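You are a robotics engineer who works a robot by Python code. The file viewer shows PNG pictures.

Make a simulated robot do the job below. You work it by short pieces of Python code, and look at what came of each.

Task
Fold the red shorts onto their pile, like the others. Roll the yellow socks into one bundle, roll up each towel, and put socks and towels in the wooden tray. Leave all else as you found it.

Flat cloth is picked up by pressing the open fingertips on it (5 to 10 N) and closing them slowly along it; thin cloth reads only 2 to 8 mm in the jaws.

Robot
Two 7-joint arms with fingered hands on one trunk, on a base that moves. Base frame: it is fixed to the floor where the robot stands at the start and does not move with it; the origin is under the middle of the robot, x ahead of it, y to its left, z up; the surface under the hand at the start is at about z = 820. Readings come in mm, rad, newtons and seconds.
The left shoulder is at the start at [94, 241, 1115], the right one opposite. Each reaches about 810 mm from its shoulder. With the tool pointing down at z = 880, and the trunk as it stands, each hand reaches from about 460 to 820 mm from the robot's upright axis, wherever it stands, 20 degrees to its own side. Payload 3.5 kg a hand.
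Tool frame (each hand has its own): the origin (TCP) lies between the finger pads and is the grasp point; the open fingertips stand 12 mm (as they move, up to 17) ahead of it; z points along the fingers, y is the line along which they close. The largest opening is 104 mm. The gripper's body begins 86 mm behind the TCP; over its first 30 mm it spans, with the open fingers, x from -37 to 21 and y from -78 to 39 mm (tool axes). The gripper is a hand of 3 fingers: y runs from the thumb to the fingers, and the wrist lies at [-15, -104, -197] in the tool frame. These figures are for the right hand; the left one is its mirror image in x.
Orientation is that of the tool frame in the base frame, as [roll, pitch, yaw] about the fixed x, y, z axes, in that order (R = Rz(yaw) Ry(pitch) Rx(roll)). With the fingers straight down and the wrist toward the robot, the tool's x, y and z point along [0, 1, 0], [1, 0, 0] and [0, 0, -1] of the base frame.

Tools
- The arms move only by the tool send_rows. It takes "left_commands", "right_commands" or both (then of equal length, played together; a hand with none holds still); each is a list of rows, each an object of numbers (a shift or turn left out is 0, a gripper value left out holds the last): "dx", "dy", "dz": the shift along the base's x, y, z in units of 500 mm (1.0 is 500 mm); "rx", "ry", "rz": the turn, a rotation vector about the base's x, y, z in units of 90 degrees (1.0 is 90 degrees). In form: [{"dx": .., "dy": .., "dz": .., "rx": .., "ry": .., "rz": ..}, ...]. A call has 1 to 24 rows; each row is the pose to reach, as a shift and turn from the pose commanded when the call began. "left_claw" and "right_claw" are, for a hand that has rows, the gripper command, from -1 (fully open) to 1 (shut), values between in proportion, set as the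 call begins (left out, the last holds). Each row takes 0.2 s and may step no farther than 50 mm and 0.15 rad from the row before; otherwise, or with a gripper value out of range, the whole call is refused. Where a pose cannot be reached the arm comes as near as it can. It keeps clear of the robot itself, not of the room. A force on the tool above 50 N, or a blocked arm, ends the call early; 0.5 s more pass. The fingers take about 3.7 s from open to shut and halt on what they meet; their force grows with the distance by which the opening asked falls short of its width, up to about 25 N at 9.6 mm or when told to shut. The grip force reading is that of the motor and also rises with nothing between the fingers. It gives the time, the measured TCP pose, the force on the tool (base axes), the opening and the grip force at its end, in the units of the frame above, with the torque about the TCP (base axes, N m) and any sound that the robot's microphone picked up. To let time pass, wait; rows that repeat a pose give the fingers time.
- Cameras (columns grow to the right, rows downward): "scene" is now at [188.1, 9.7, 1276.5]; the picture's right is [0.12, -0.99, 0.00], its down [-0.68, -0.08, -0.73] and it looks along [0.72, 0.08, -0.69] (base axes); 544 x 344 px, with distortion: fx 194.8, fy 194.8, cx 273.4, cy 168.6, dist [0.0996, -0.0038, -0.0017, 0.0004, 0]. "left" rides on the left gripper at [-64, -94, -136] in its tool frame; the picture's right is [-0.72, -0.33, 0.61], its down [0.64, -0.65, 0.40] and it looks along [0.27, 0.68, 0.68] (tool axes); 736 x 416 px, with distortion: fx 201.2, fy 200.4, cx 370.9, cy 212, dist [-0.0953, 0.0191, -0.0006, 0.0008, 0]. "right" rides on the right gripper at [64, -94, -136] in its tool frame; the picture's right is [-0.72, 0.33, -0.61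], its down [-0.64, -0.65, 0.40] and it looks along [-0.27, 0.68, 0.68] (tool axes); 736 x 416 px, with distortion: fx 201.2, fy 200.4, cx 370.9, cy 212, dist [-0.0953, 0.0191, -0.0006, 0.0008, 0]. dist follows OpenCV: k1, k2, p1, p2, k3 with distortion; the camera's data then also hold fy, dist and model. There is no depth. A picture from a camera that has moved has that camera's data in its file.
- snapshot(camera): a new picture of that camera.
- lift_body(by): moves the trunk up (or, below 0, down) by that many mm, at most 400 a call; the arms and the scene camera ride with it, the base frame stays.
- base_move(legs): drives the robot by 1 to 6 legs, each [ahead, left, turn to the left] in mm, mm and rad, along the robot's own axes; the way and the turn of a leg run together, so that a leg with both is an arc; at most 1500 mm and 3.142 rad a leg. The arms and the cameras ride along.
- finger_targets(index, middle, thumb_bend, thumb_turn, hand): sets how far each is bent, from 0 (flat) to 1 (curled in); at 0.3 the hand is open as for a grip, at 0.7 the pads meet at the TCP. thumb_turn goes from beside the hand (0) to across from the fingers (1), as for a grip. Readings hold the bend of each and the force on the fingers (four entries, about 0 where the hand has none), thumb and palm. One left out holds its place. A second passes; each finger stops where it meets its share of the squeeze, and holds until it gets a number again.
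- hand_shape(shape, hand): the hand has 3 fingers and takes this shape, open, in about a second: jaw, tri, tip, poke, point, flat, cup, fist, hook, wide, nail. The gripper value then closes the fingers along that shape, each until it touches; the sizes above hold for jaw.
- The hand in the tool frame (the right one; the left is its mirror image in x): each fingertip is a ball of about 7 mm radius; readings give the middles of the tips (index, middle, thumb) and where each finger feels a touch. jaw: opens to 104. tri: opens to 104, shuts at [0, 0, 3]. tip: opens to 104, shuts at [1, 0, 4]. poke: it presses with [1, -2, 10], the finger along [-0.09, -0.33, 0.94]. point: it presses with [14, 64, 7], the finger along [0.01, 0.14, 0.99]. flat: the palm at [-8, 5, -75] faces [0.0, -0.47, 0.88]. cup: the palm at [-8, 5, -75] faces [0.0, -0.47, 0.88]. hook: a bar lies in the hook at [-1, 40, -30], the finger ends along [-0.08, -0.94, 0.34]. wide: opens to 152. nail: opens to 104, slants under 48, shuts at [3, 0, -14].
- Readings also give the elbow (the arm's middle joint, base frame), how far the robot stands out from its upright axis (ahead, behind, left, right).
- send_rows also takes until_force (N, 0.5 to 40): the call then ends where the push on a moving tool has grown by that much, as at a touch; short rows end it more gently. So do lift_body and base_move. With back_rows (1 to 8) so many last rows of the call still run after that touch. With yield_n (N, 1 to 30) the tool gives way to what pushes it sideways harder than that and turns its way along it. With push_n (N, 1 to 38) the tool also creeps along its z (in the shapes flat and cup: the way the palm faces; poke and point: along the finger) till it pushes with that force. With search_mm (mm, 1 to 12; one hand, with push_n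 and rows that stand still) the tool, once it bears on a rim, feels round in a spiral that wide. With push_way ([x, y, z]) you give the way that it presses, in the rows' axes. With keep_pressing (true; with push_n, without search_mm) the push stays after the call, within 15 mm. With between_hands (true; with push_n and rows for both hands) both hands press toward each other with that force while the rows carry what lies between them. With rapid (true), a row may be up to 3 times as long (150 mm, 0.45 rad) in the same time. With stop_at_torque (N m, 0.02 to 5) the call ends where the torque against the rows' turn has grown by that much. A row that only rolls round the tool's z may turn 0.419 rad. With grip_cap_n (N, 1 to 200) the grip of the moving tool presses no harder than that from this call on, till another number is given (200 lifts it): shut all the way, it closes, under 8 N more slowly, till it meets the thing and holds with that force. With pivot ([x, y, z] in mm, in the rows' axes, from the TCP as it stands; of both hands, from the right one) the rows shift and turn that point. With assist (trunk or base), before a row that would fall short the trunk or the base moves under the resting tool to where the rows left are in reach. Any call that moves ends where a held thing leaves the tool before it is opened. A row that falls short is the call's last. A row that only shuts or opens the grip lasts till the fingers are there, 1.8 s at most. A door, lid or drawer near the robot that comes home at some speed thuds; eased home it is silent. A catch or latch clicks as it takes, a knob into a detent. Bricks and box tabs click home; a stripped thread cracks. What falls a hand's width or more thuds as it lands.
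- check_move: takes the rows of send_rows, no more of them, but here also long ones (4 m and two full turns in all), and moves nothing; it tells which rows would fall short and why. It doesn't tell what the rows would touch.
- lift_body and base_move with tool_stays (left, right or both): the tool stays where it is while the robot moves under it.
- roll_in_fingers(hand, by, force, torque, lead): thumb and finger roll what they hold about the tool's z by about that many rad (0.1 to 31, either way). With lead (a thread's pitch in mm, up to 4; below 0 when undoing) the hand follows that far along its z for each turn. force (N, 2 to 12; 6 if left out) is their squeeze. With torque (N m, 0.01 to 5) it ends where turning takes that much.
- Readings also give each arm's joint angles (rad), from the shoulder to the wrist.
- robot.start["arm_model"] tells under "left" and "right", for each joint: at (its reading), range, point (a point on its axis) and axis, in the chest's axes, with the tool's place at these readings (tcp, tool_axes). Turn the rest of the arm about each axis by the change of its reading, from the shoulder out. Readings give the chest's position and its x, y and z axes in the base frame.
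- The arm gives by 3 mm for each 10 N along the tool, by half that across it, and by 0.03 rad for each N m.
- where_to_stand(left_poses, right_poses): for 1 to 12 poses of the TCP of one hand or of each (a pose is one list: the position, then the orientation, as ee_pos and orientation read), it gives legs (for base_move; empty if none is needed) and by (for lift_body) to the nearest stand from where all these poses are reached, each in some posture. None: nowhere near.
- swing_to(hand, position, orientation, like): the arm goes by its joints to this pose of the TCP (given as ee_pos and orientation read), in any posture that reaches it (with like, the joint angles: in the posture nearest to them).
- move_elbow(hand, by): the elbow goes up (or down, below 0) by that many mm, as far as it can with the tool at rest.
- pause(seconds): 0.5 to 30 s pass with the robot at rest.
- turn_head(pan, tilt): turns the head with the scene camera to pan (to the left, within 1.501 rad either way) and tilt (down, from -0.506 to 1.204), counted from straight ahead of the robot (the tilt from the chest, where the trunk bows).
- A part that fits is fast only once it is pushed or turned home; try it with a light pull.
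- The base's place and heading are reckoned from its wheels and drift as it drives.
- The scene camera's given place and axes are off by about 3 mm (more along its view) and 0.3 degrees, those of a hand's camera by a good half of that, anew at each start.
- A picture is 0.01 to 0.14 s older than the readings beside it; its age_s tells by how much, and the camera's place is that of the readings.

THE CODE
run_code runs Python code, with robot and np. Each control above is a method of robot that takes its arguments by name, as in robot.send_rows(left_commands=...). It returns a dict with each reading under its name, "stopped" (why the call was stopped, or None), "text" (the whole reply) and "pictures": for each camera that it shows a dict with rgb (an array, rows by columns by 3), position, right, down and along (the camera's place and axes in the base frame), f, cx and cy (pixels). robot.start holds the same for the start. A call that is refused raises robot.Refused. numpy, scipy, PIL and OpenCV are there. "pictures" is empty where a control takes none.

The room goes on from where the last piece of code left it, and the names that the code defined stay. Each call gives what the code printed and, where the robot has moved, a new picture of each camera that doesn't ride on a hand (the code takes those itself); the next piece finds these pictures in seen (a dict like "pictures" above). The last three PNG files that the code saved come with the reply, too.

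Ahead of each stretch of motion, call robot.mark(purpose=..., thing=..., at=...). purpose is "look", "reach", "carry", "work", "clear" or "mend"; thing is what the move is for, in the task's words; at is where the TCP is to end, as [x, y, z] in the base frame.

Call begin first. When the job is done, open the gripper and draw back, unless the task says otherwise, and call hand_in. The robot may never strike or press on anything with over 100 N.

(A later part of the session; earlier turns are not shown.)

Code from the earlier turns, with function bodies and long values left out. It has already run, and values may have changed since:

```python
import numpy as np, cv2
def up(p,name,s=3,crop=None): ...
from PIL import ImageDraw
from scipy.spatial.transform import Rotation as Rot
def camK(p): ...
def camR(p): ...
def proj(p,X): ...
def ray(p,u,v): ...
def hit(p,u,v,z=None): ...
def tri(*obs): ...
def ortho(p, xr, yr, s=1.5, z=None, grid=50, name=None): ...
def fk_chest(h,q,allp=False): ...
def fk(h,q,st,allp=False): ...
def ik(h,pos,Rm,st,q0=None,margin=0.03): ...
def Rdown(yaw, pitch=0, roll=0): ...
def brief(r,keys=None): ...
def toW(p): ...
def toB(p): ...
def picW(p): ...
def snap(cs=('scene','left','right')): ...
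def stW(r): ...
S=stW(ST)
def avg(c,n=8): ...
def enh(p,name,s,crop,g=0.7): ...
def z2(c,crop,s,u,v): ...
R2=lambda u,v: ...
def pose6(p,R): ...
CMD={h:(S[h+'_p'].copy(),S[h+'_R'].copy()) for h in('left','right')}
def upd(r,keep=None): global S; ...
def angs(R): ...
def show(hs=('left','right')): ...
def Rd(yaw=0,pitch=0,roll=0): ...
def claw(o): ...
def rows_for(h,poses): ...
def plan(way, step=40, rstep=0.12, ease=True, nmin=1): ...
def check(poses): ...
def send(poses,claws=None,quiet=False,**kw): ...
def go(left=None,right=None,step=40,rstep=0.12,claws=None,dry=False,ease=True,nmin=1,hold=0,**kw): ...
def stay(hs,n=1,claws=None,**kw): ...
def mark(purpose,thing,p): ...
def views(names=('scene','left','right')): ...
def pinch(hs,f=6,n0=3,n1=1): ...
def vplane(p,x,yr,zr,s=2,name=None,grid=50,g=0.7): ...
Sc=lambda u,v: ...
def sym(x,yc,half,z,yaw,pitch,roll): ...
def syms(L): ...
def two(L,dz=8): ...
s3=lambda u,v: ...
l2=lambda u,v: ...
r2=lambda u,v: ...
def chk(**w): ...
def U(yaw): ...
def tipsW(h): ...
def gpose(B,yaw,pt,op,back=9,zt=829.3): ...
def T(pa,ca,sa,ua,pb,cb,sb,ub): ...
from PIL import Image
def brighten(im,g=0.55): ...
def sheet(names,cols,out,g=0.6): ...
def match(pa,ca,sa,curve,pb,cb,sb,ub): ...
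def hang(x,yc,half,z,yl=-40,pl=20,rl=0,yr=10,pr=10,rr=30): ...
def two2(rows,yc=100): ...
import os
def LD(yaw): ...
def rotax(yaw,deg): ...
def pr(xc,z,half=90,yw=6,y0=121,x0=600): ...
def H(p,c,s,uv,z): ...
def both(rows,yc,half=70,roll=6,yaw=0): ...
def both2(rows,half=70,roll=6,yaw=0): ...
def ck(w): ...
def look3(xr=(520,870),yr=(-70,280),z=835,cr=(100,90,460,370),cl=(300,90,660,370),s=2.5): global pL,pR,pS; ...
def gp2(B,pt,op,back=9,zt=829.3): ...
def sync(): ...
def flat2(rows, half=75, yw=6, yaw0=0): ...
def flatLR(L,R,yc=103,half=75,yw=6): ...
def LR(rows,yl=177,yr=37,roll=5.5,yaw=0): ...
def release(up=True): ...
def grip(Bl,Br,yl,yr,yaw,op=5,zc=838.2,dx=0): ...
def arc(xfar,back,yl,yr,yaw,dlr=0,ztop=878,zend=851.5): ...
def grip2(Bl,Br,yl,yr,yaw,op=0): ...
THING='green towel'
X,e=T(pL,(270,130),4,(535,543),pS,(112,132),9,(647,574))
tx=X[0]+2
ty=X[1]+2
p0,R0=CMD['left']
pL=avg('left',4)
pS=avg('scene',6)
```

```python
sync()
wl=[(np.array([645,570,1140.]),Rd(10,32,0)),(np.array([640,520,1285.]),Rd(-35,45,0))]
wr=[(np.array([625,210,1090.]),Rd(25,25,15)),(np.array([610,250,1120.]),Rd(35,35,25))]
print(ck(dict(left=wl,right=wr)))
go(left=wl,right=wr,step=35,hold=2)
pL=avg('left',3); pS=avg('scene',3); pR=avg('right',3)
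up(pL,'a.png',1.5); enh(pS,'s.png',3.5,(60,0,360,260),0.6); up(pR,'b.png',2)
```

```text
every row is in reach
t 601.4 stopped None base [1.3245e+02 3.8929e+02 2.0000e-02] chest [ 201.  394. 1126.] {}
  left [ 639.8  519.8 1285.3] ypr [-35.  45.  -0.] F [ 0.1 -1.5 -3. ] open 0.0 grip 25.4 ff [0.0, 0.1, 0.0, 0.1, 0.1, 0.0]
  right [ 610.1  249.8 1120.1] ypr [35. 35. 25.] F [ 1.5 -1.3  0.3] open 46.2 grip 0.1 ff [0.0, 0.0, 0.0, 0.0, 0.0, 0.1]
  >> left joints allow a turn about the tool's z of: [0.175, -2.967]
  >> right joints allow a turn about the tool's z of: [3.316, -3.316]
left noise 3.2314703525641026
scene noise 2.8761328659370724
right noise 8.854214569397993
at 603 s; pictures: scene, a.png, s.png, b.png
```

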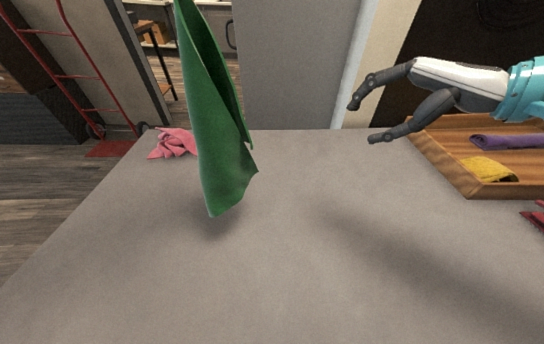

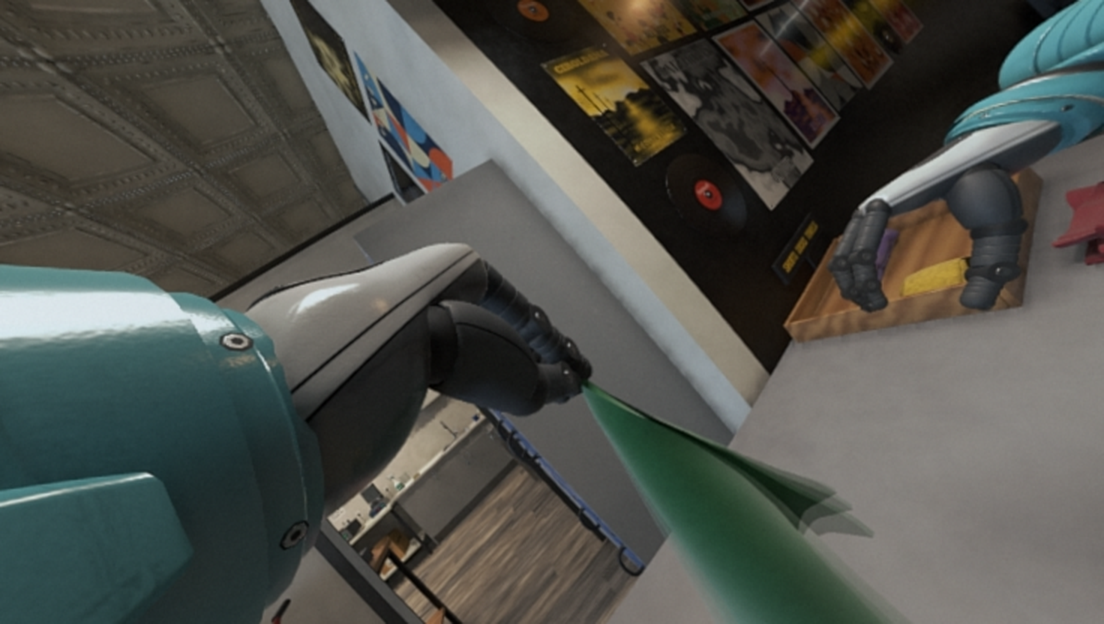

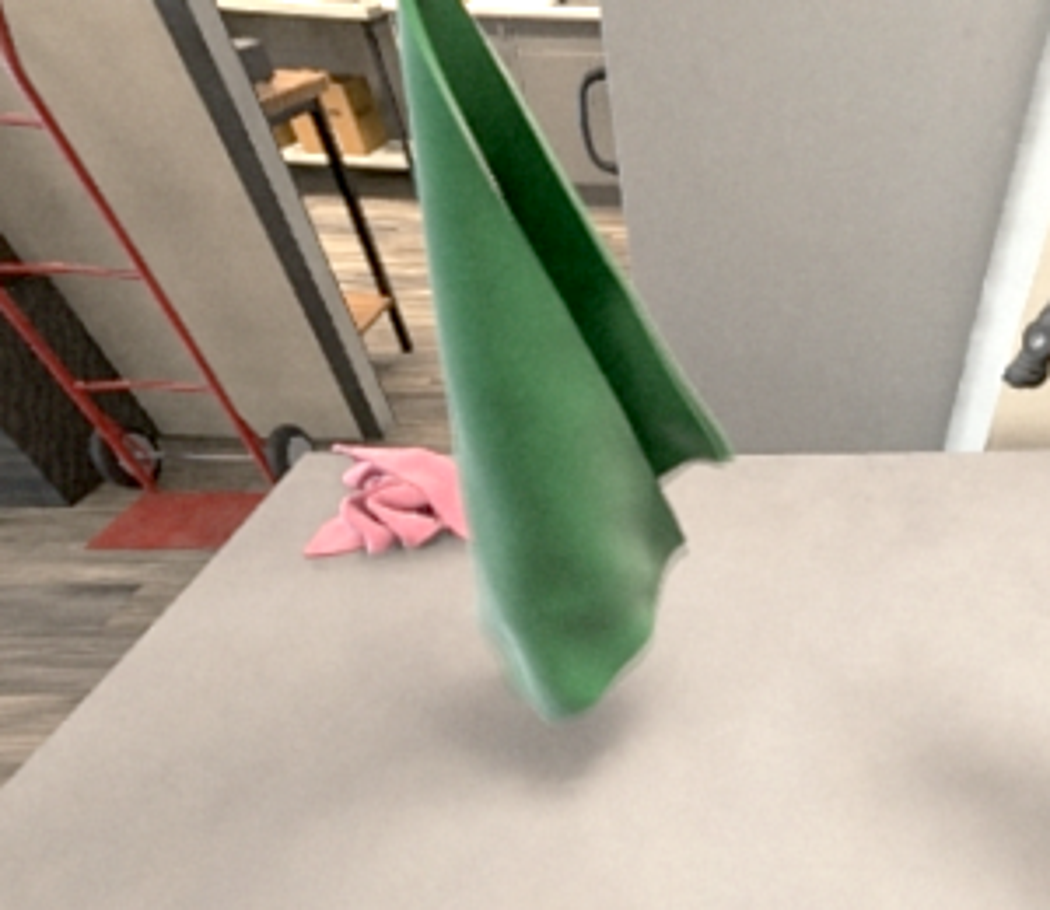

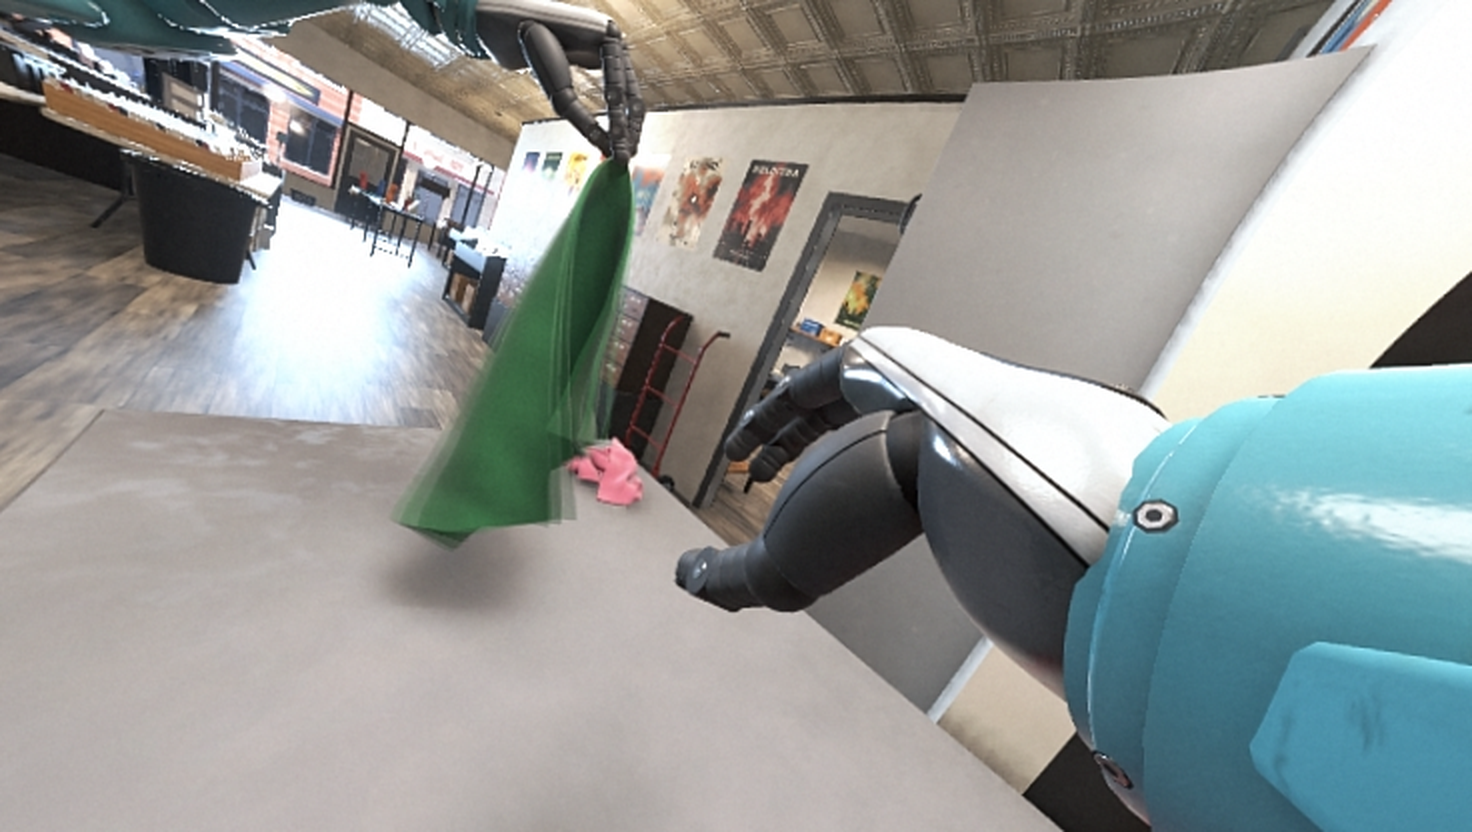

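```python
import time
time.sleep(2.0)
pL=avg('left',2); pS=avg('scene',2); pR=avg('right',2)
enh(pS,'s.png',5,(140,0,300,230),0.6); enh(pR,'b.png',5,(170,60,350,290),0.6); enh(pL,'a.png',4,(370,230,640,416),0.6)
```

```text
left noise 4.880421718227424
scene noise 2.546597127222982
right noise 2.652083551073021
at 606 s; pictures: s.png, b.png, a.png
```

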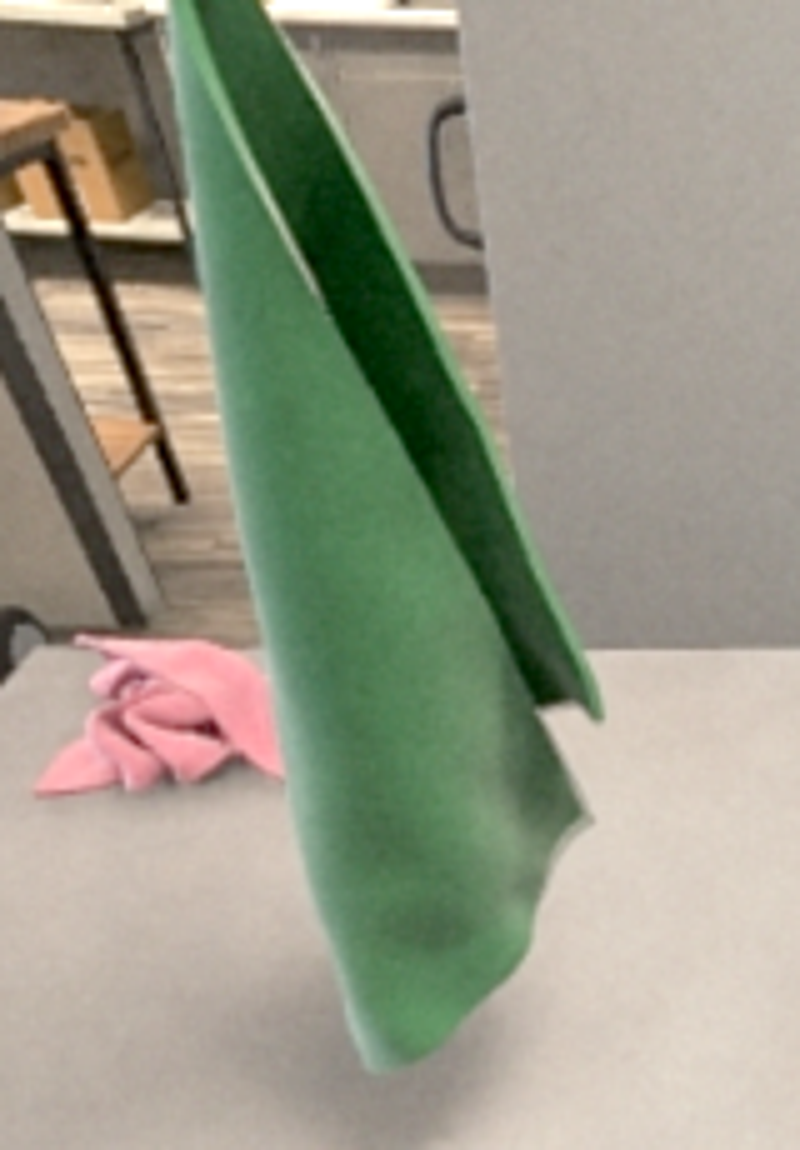

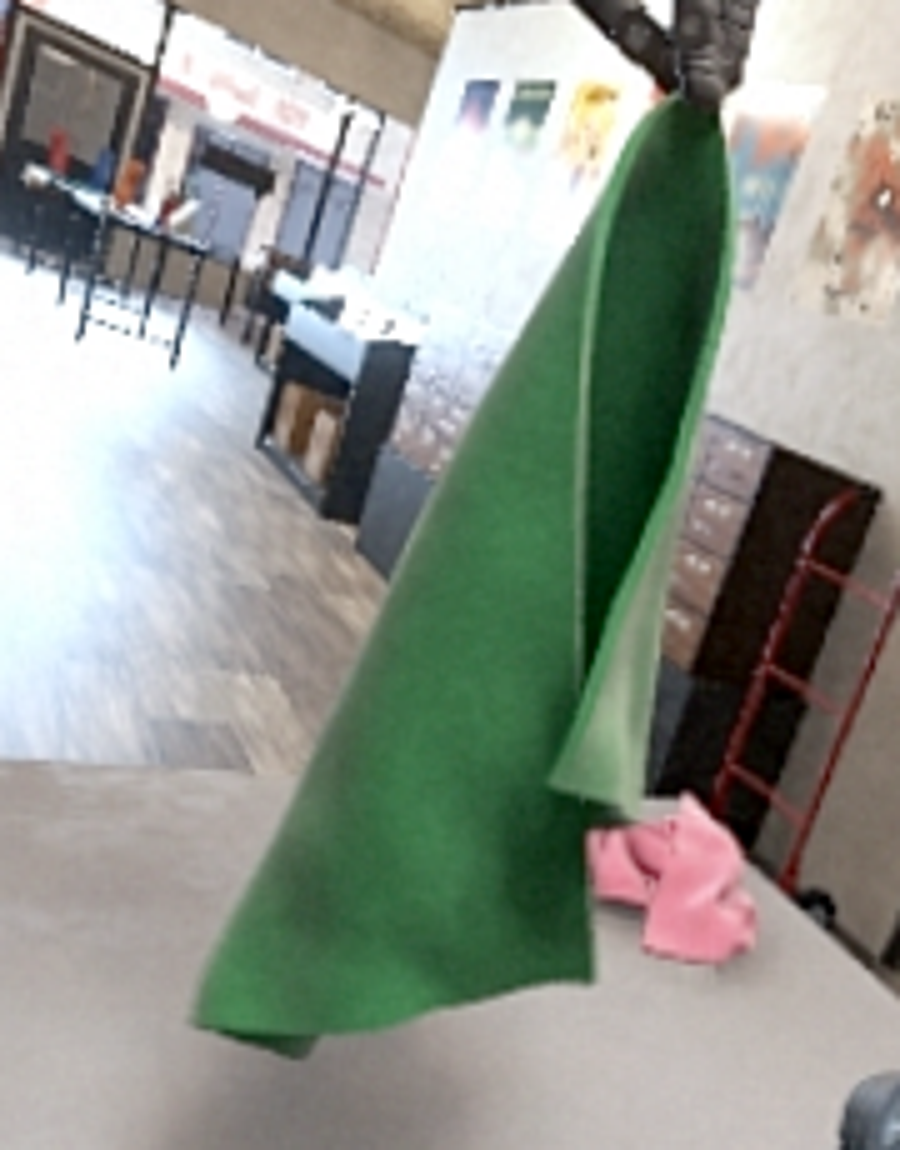

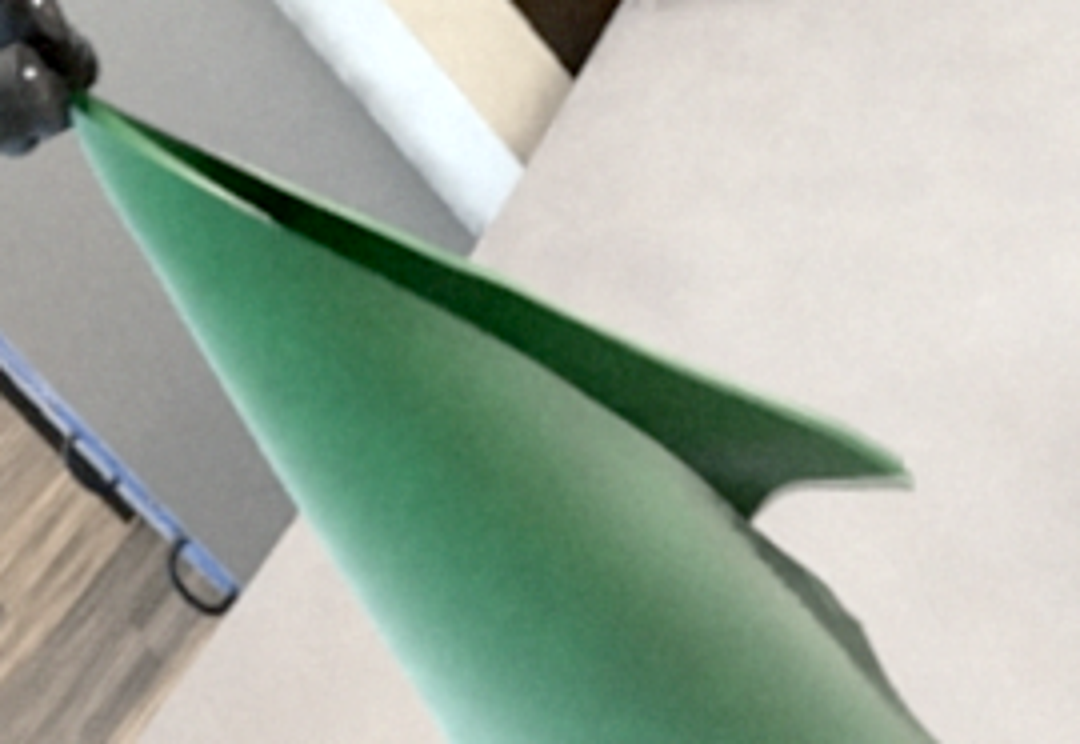

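```python
cs=(140,0); cr=(170,60); cl=(370,230)
K1=T(pS,cs,5,(600,720),pR,cr,5,(550,786)); print('short corner',K1,T(pS,cs,5,(600,720),pL,cl,4,(912,482)))
K2=T(pS,cs,5,(594,820),pR,cr,5,(594,982)); print('long corner',K2)
print('dist',np.linalg.norm(K1[0]-S['left_p']),np.linalg.norm(K2[0]-S['left_p']))
def curve3(pa,ca,sa,ptsA,pb,cb,sb,polyB):
    B=np.array(polyB,float); t=np.linspace(0,len(B)-1,300); Bi=np.c_[np.interp(t,range(len(B)),B[:,0]),np.interp(t,range(len(B)),B[:,1])]
    for a in ptsA:
        rs=[T(pa,ca,sa,a,pb,cb,sb,b) for b in Bi]; i=int(np.argmin([max(r[1]) for r in rs])); print(a,Bi[i].round(),rs[i])
curve3(pS,cs,5,[(565,645),(510,500),(430,310)],pR,cr,5,[(550,786),(600,660),(660,510),(715,340),(730,200)])
curve3(pL,cl,4,[(850,483),(790,487),(755,518)],pR,cr,5,[(550,786),(600,803),(640,818)])
curve3(pS,cs,5,[(580,706),(545,708)],pR,cr,5,[(550,786),(600,803),(640,818)])
curve3(pS,cs,5,[(535,705),(480,580),(400,430)],pR,cr,5,[(594,982),(588,820),(580,600),(583,380)])
```

```text
short corner (array([ 623.2,  428.8, 1063.8]), [1.0, 1.0]) (array([ 610.3,  429.6, 1068.7]), [3.2, 3.2])
long corner (array([666.7, 439.3, 978.6]), [4.6, 4.6])
dist 240.05516114651005 318.2426855471221
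(565, 645) [584. 700.] (array([ 632.4,  441.1, 1089.7]), [0.0, 0.0])
(510, 500) [644. 549.] (array([ 644.4,  457.4, 1138.6]), [0.1, 0.1])
(430, 310) [699. 388.] (array([ 654.4,  476.8, 1192.7]), [0.1, 0.1])
(850, 483) [550. 786.] (array([ 624.6,  433.7, 1061.3]), [2.1, 2.1])
(790, 487) [564. 791.] (array([ 635.3,  440.1, 1058.2]), [0.0, 0.0])
(755, 518) [570. 793.] (array([ 643.1,  450. , 1053.1]), [0.0, 0.0])
(580, 706) [577. 795.] (array([ 638.8,  438.1, 1058. ]), [0.0, 0.0])
(545, 708) [575. 795.] (array([ 647.2,  453.7, 1050.9]), [0.0, 0.0])
(535, 705) [587. 799.] (array([ 655.4,  459.2, 1046.7]), [0.1, 0.1])
(480, 580) [580. 603.] (array([ 635.9,  470. , 1113.3]), [0.1, 0.1])
(400, 430) [582. 422.] (array([ 624.1,  484.7, 1168.4]), [0.0, 0.0])
at 606 s; pictures: none, as the robot has not moved
```

```python
K=K1[0]; u=np.array([9,12,26.]); u/=np.linalg.norm(u); v=np.array([19,16,-9.]); v-=u*(u@v); v/=np.linalg.norm(v)
Rg=np.c_[u,np.cross(v,u),v]; print(np.degrees(angs(Rg)).round(),v.round(2))
G=K+19*u+14*v
sync()
pre=G-48*v
wr=[(np.array([585,340,1105.]),Rot.from_rotvec(0.5*Rot.from_matrix(Rg@CMD['right'][1].T).as_rotvec()).as_matrix()@CMD['right'][1]),(pre,Rg)]
print(G.round(),pre.round(),ck(dict(right=wr+[(G,Rg)])))
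```

```text
[-48.   6.  61.] [ 0.68  0.55 -0.49]
[ 638.  444. 1073.] [ 606.  418. 1097.] right hand would fall short: row 3, 4, 5, 6, 7, 8, 9 (row 3: joint 4 at its end (1 is at the shoulder); short by 19.0 mm and 0.14 rad; another posture of the arm reaches the last pose; with assist the robot looks for a place from
at 609 s; pictures: scene
```

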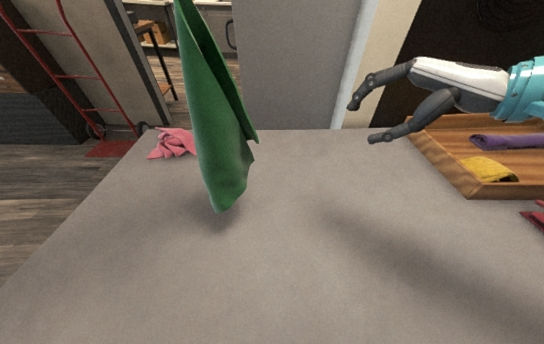

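```python
for yw in (-40,-30,-22,-12):
    Rg=Rd(yw,4,64); zt=Rg[:,2]; pre=G-50*zt
    wr=[(np.array([632,335,1108.]),Rd((yw+35)/2,20,45)),(pre,Rg)]
    print(yw,zt.round(2),pre.round(),ck(dict(right=wr+[(G,Rg)]))[:150])
```

```text
-40 [ 0.6   0.67 -0.44] [ 608.  411. 1095.] every row is in reach
-30 [ 0.48  0.76 -0.44] [ 615.  406. 1095.] every row is in reach
-22 [ 0.37  0.82 -0.44] [ 620.  403. 1095.] every row is in reach
-12 [ 0.22  0.87 -0.44] [ 628.  400. 1095.] every row is in reach
at 611 s; pictures: scene
```

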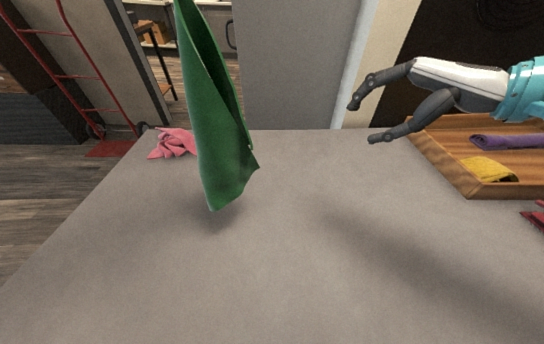

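```python
Rg=Rd(-37,4,64); zt=Rg[:,2]; pre=G-55*zt
mark('reach',THING,G)
go(right=[(np.array([632,330,1108.]),Rd(0,20,45)),(pre,Rg)],step=25,rstep=0.12,claws={'right':44})
ps=[]
for i in range(4):
    a=avg('scene',1); b_=avg('right',1); ps.append((a,b_)); time.sleep(0.35)
for i,(a,b_) in enumerate(ps):
    enh(a,f't{i}.png',4,(200,80,320,200),0.6); enh(b_,f'u{i}.png',2.4,(240,160,440,360),0.6)
sheet([f't{i}.png' for i in range(4)]+[f'u{i}.png' for i in range(4)],4,'o.png',g=1)
for i in range(4): os.remove(f't{i}.png'); os.remove(f'u{i}.png')
```

```text
t 614.1 stopped None base [1.3245e+02 3.8929e+02 2.0000e-02] chest [ 201.  393. 1126.] {}
  right [ 607.5  405.5 1097.8] ypr [-37.   4.  64.] F [ 3.8 -2.1  0.3] open 43.6 grip 0.1 ff [0.0, 0.0, 0.0, 0.1, 0.0, 0.1]
  >> right joints allow a turn about the tool's z of: [0.349, -0.524]
scene noise 0.0
right noise 0.0
scene noise 0.0
right noise 0.0
scene noise 0.0
right noise 0.0
scene noise 0.0
right noise 0.0
at 615 s; pictures: scene, o.png
```

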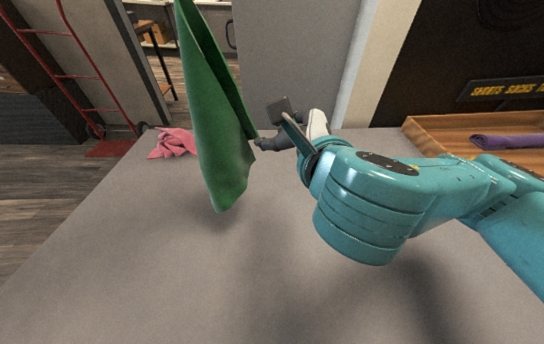

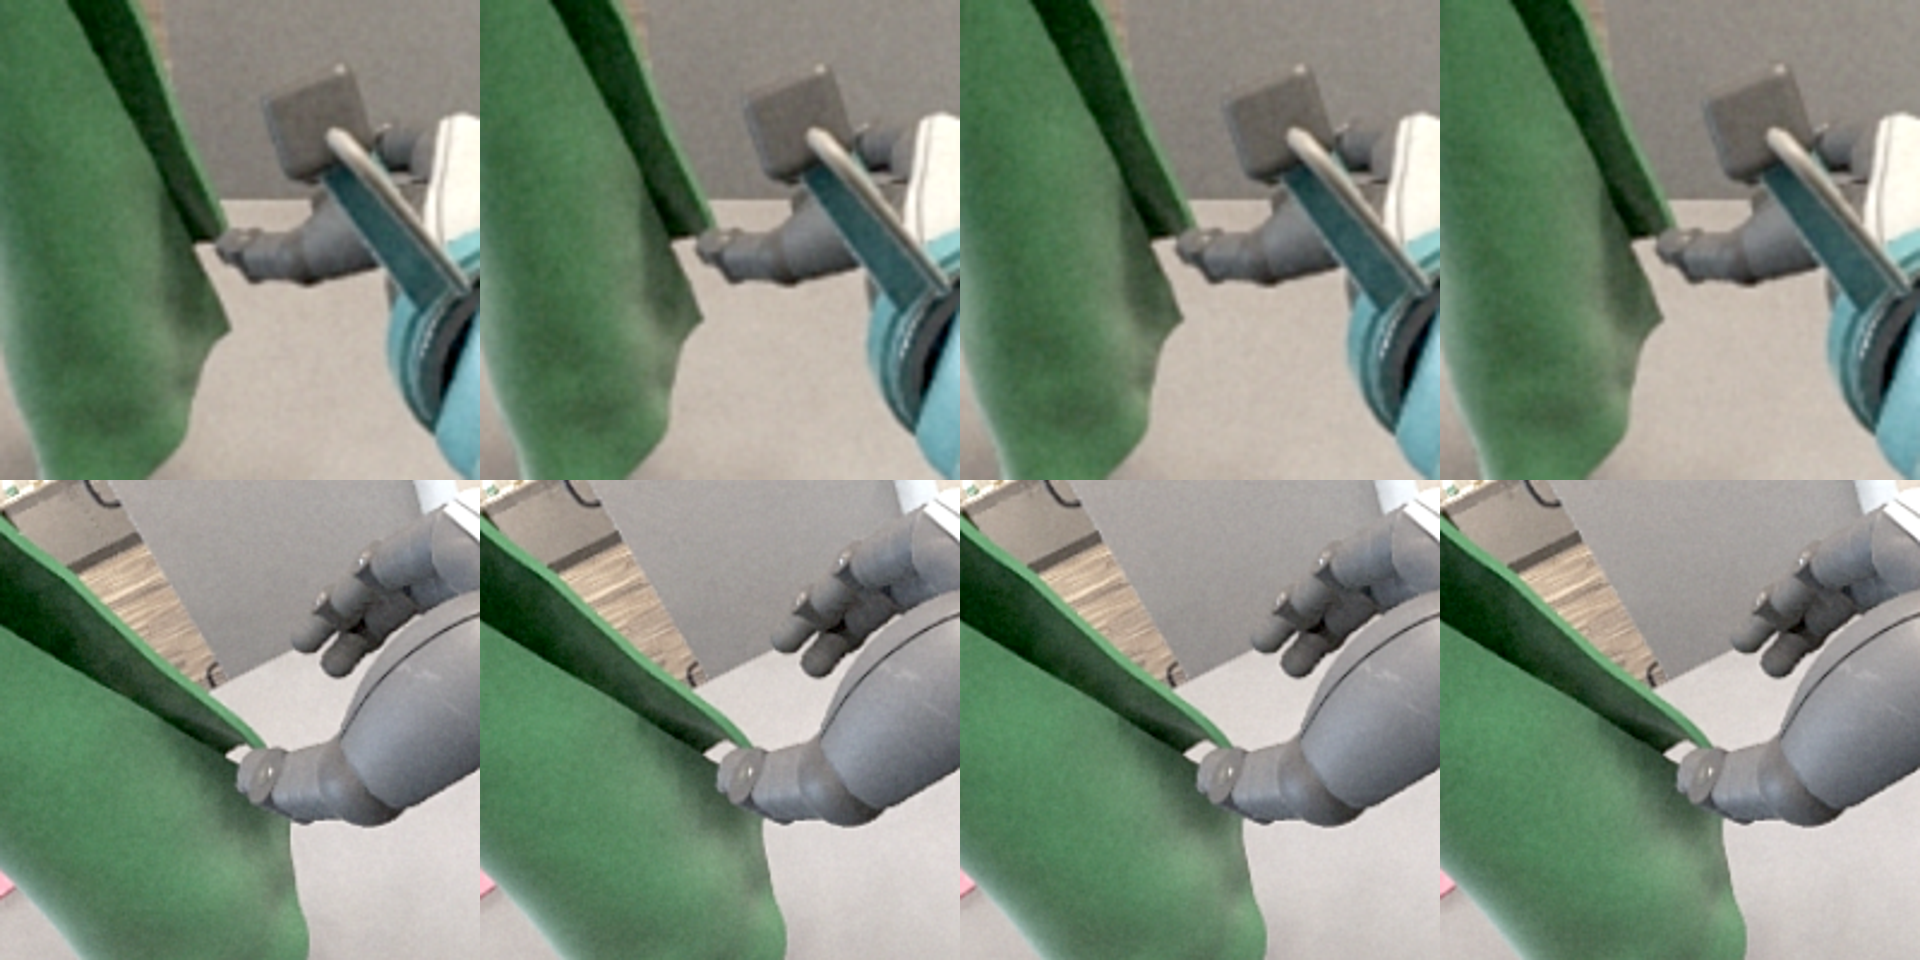

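```python
pL=avg('left',3); pS=avg('scene',3); pR=avg('right',3)
def marks(p,name,s,crop,pts,g=0.6):
    enh(p,name,s,crop,g); im=Image.open(name); d=ImageDraw.Draw(im)
    for i,X in enumerate(pts):
        uv=proj(p,np.array(X,float)); x=(uv[0]-crop[0]+.5)*s; y=(uv[1]-crop[1]+.5)*s
        d.ellipse([x-4,y-4,x+4,y+4],outline=(255,0,0)); d.text((x+6,y-6),str(i),fill=(255,255,0))
    im.save(name)
marks(pS,'s.png',10,(220,95,300,175),[K,G]); marks(pR,'b.png',6,(270,200,410,330),[K,G]); marks(pL,'a.png',6,(500,280,660,416),[K,G])
```

```text
left noise 3.2609925881410255
scene noise 2.4433994528043774
right noise 9.789729872143255
at 615 s; pictures: s.png, b.png, a.png
```

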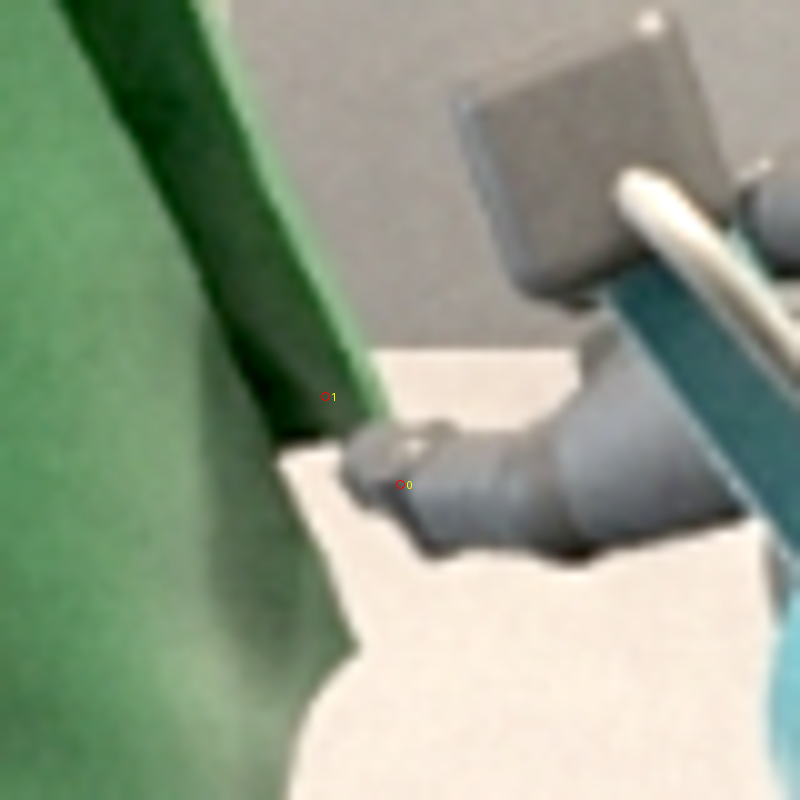

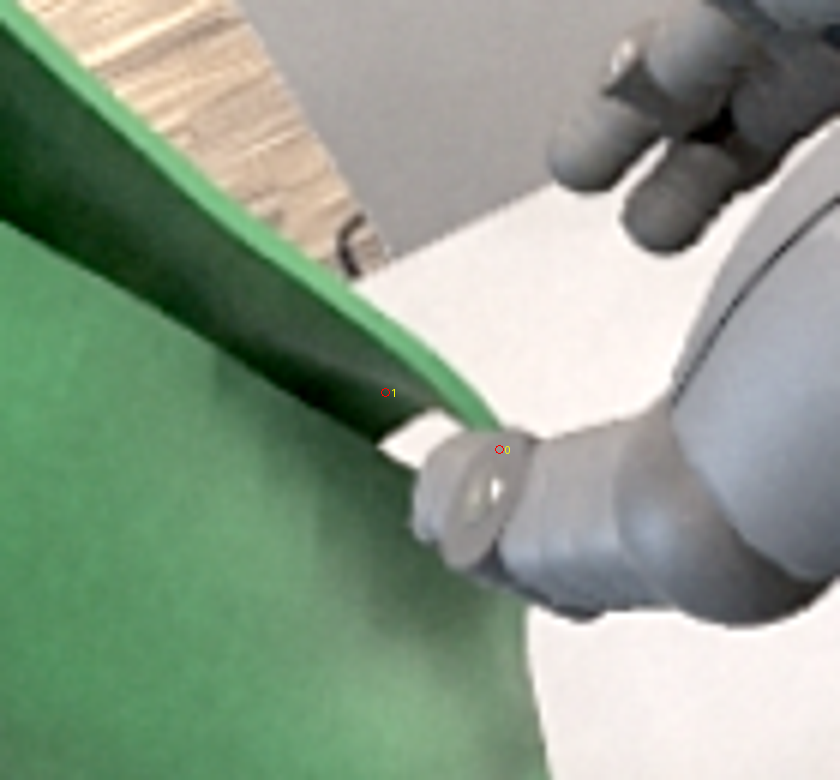

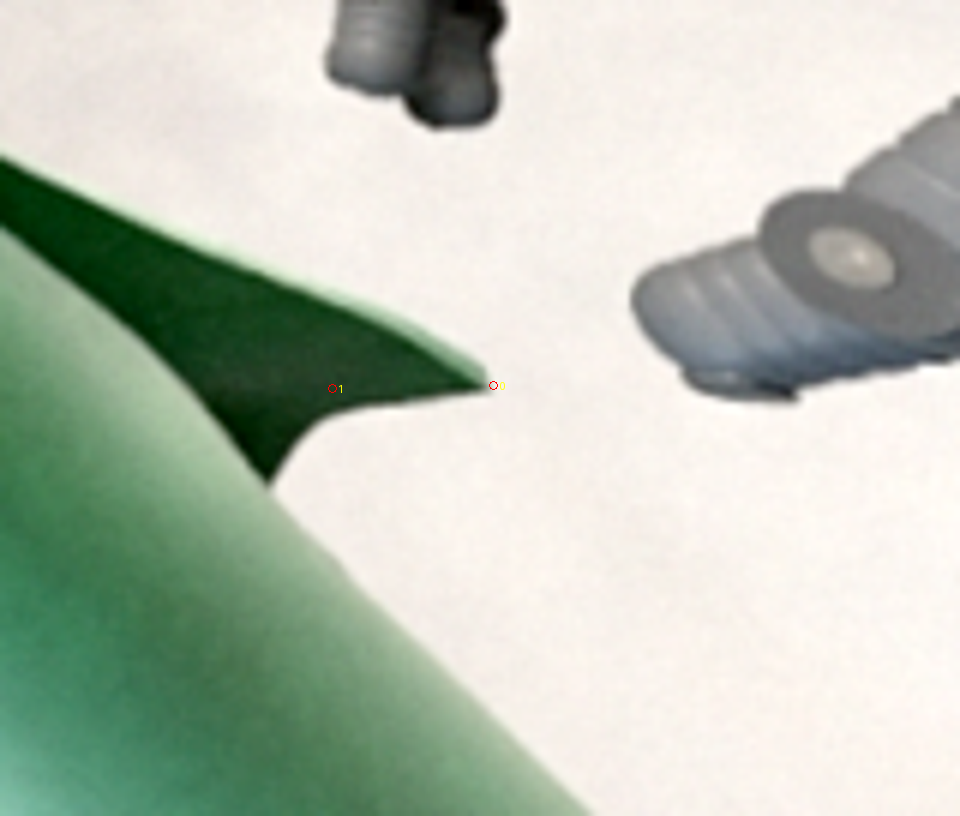

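```python
sync()
G2=G+2*u+4*Rg[:,1]
go(right=[(G2,Rg)],step=14,claws={'right':36},quiet=True)
stay(['right'],1,claws={'right':0})
pL=avg('left',2); pS=avg('scene',2); pR=avg('right',2)
enh(pS,'s.png',8,(200,80,300,180),0.6); enh(pR,'b.png',5,(250,170,430,330),0.6); enh(pL,'a.png',5,(460,250,660,416),0.6)
```

```text
t 618.5 stopped None base [1.3245e+02 3.8929e+02 2.0000e-02] chest [ 201.  394. 1126.] {}
  right [ 641.4  442.8 1075.2] ypr [-37.   4.  64.] F [ 3.3 -2.3  0.8] open 0.0 grip 24.8 ff [0.0, 0.1, 0.1, 0.0, 0.0, 0.1]
  >> right joints allow a turn about the tool's z of: [0.524, -6.283]
left noise 5.296023637820513
scene noise 2.4553533259233924
right noise 2.7162764771460424
at 619 s; pictures: scene, s.png, b.png, a.png
```

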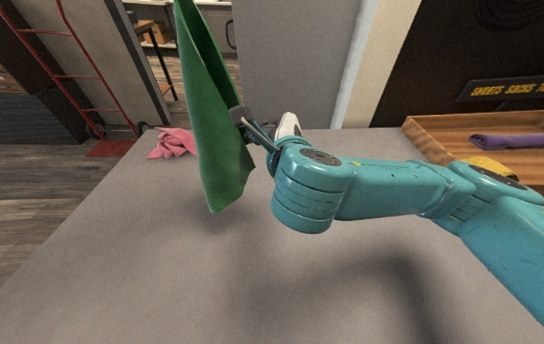

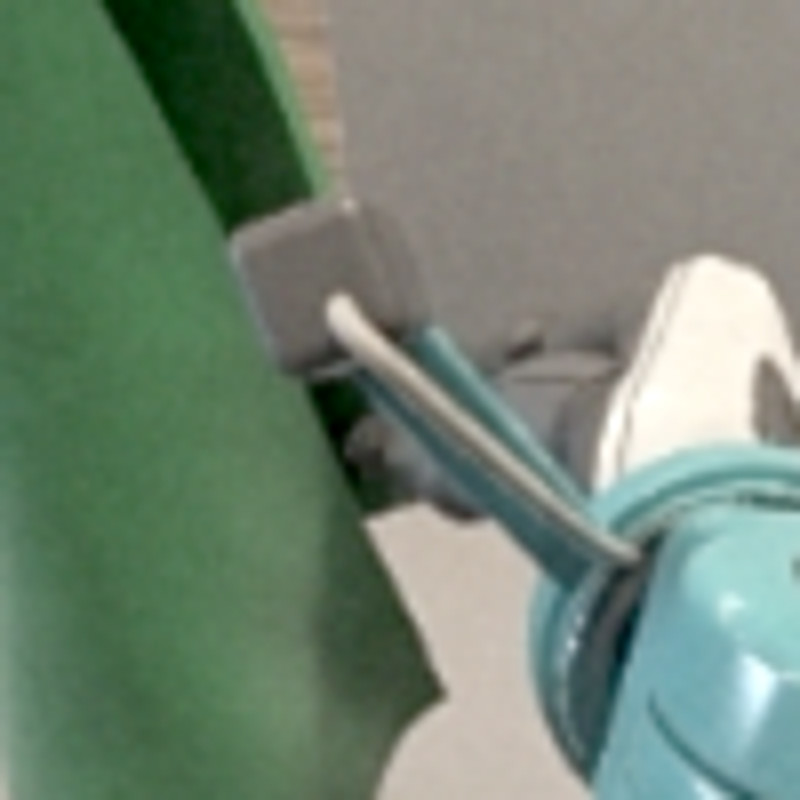

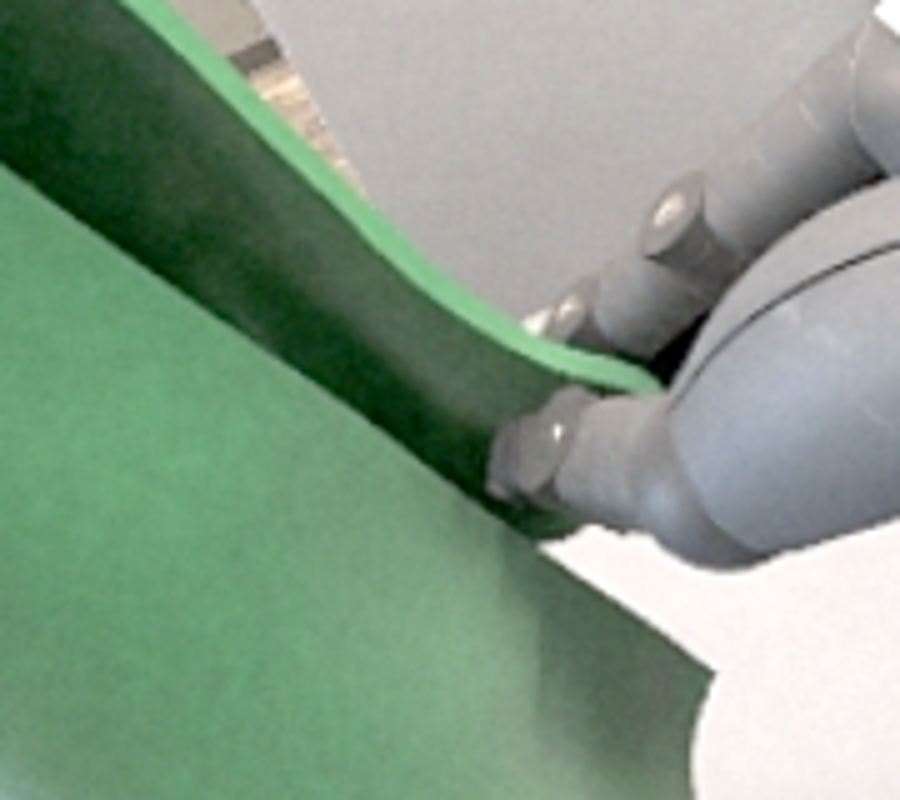

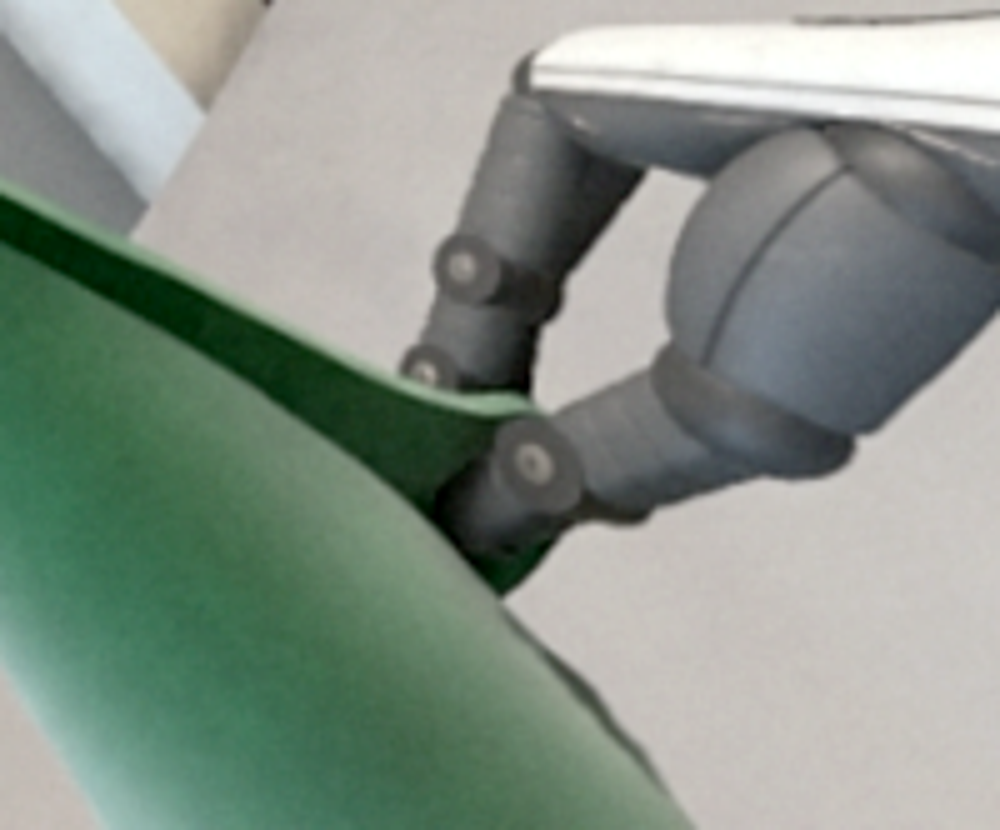

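```python
sync()
wl=[(np.array([610,525,1252.]),Rd(-62,40,0)),(np.array([545,515,1212.]),Rd(-88,32,0)),(np.array([490,508,1190.]),Rd(-100,28,0))]
wr=[(np.array([622,352,1128.]),Rd(-18,0,45)),(np.array([550,305,1168.]),Rd(-5,-8,24)),(np.array([490,292,1182.]),Rd(0,-12,10))]
pz=plan(dict(left=wl,right=wr),30,0.12); print([round(np.linalg.norm(a[0]-b[0])) for a,b in zip(pz['left'],pz['right'])])
t=ck(dict(left=wl,right=wr)); print(t)
if 'short' not in t:
    mark('work',THING,wl[-1][0])
    go(left=wl,right=wr,step=28,rstep=0.11,hold=2)
    pL=avg('left',1); pS=avg('scene',1); pR=avg('right',1)
    up(pS,'s.png',2.5); up(pR,'b.png',1.5); up(pL,'a.png',1.5)
```

```text
[219, 214, 212, 213, 213, 214, 214, 214, 215, 216, 216, 216]
every row is in reach
t 622.3 stopped None base [1.3245e+02 3.8929e+02 2.0000e-02] chest [ 202.  394. 1125.] {}
  left [ 489.8  508.3 1189.9] ypr [-100.   28.    0.] F [ 0.9 -2.   0.3] open 0.0 grip 24.8 ff [0.0, 0.0, 0.1, 0.0, 0.0, 0.0]
  right [ 490.4  291.7 1181.7] ypr [ -0. -12.  10.] F [-0.2  0.9 -0.7] open 0.0 grip 24.9 ff [0.0, 0.0, 0.0, 0.0, 0.0, 0.0]
  >> left joints allow a turn about the tool's z of: [2.269, -3.84]
  >> right joints allow a turn about the tool's z of: [1.571, -2.967]
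left noise 0.0
scene noise 0.0
right noise 0.0
at 623 s; pictures: scene, s.png, b.png, a.png
```

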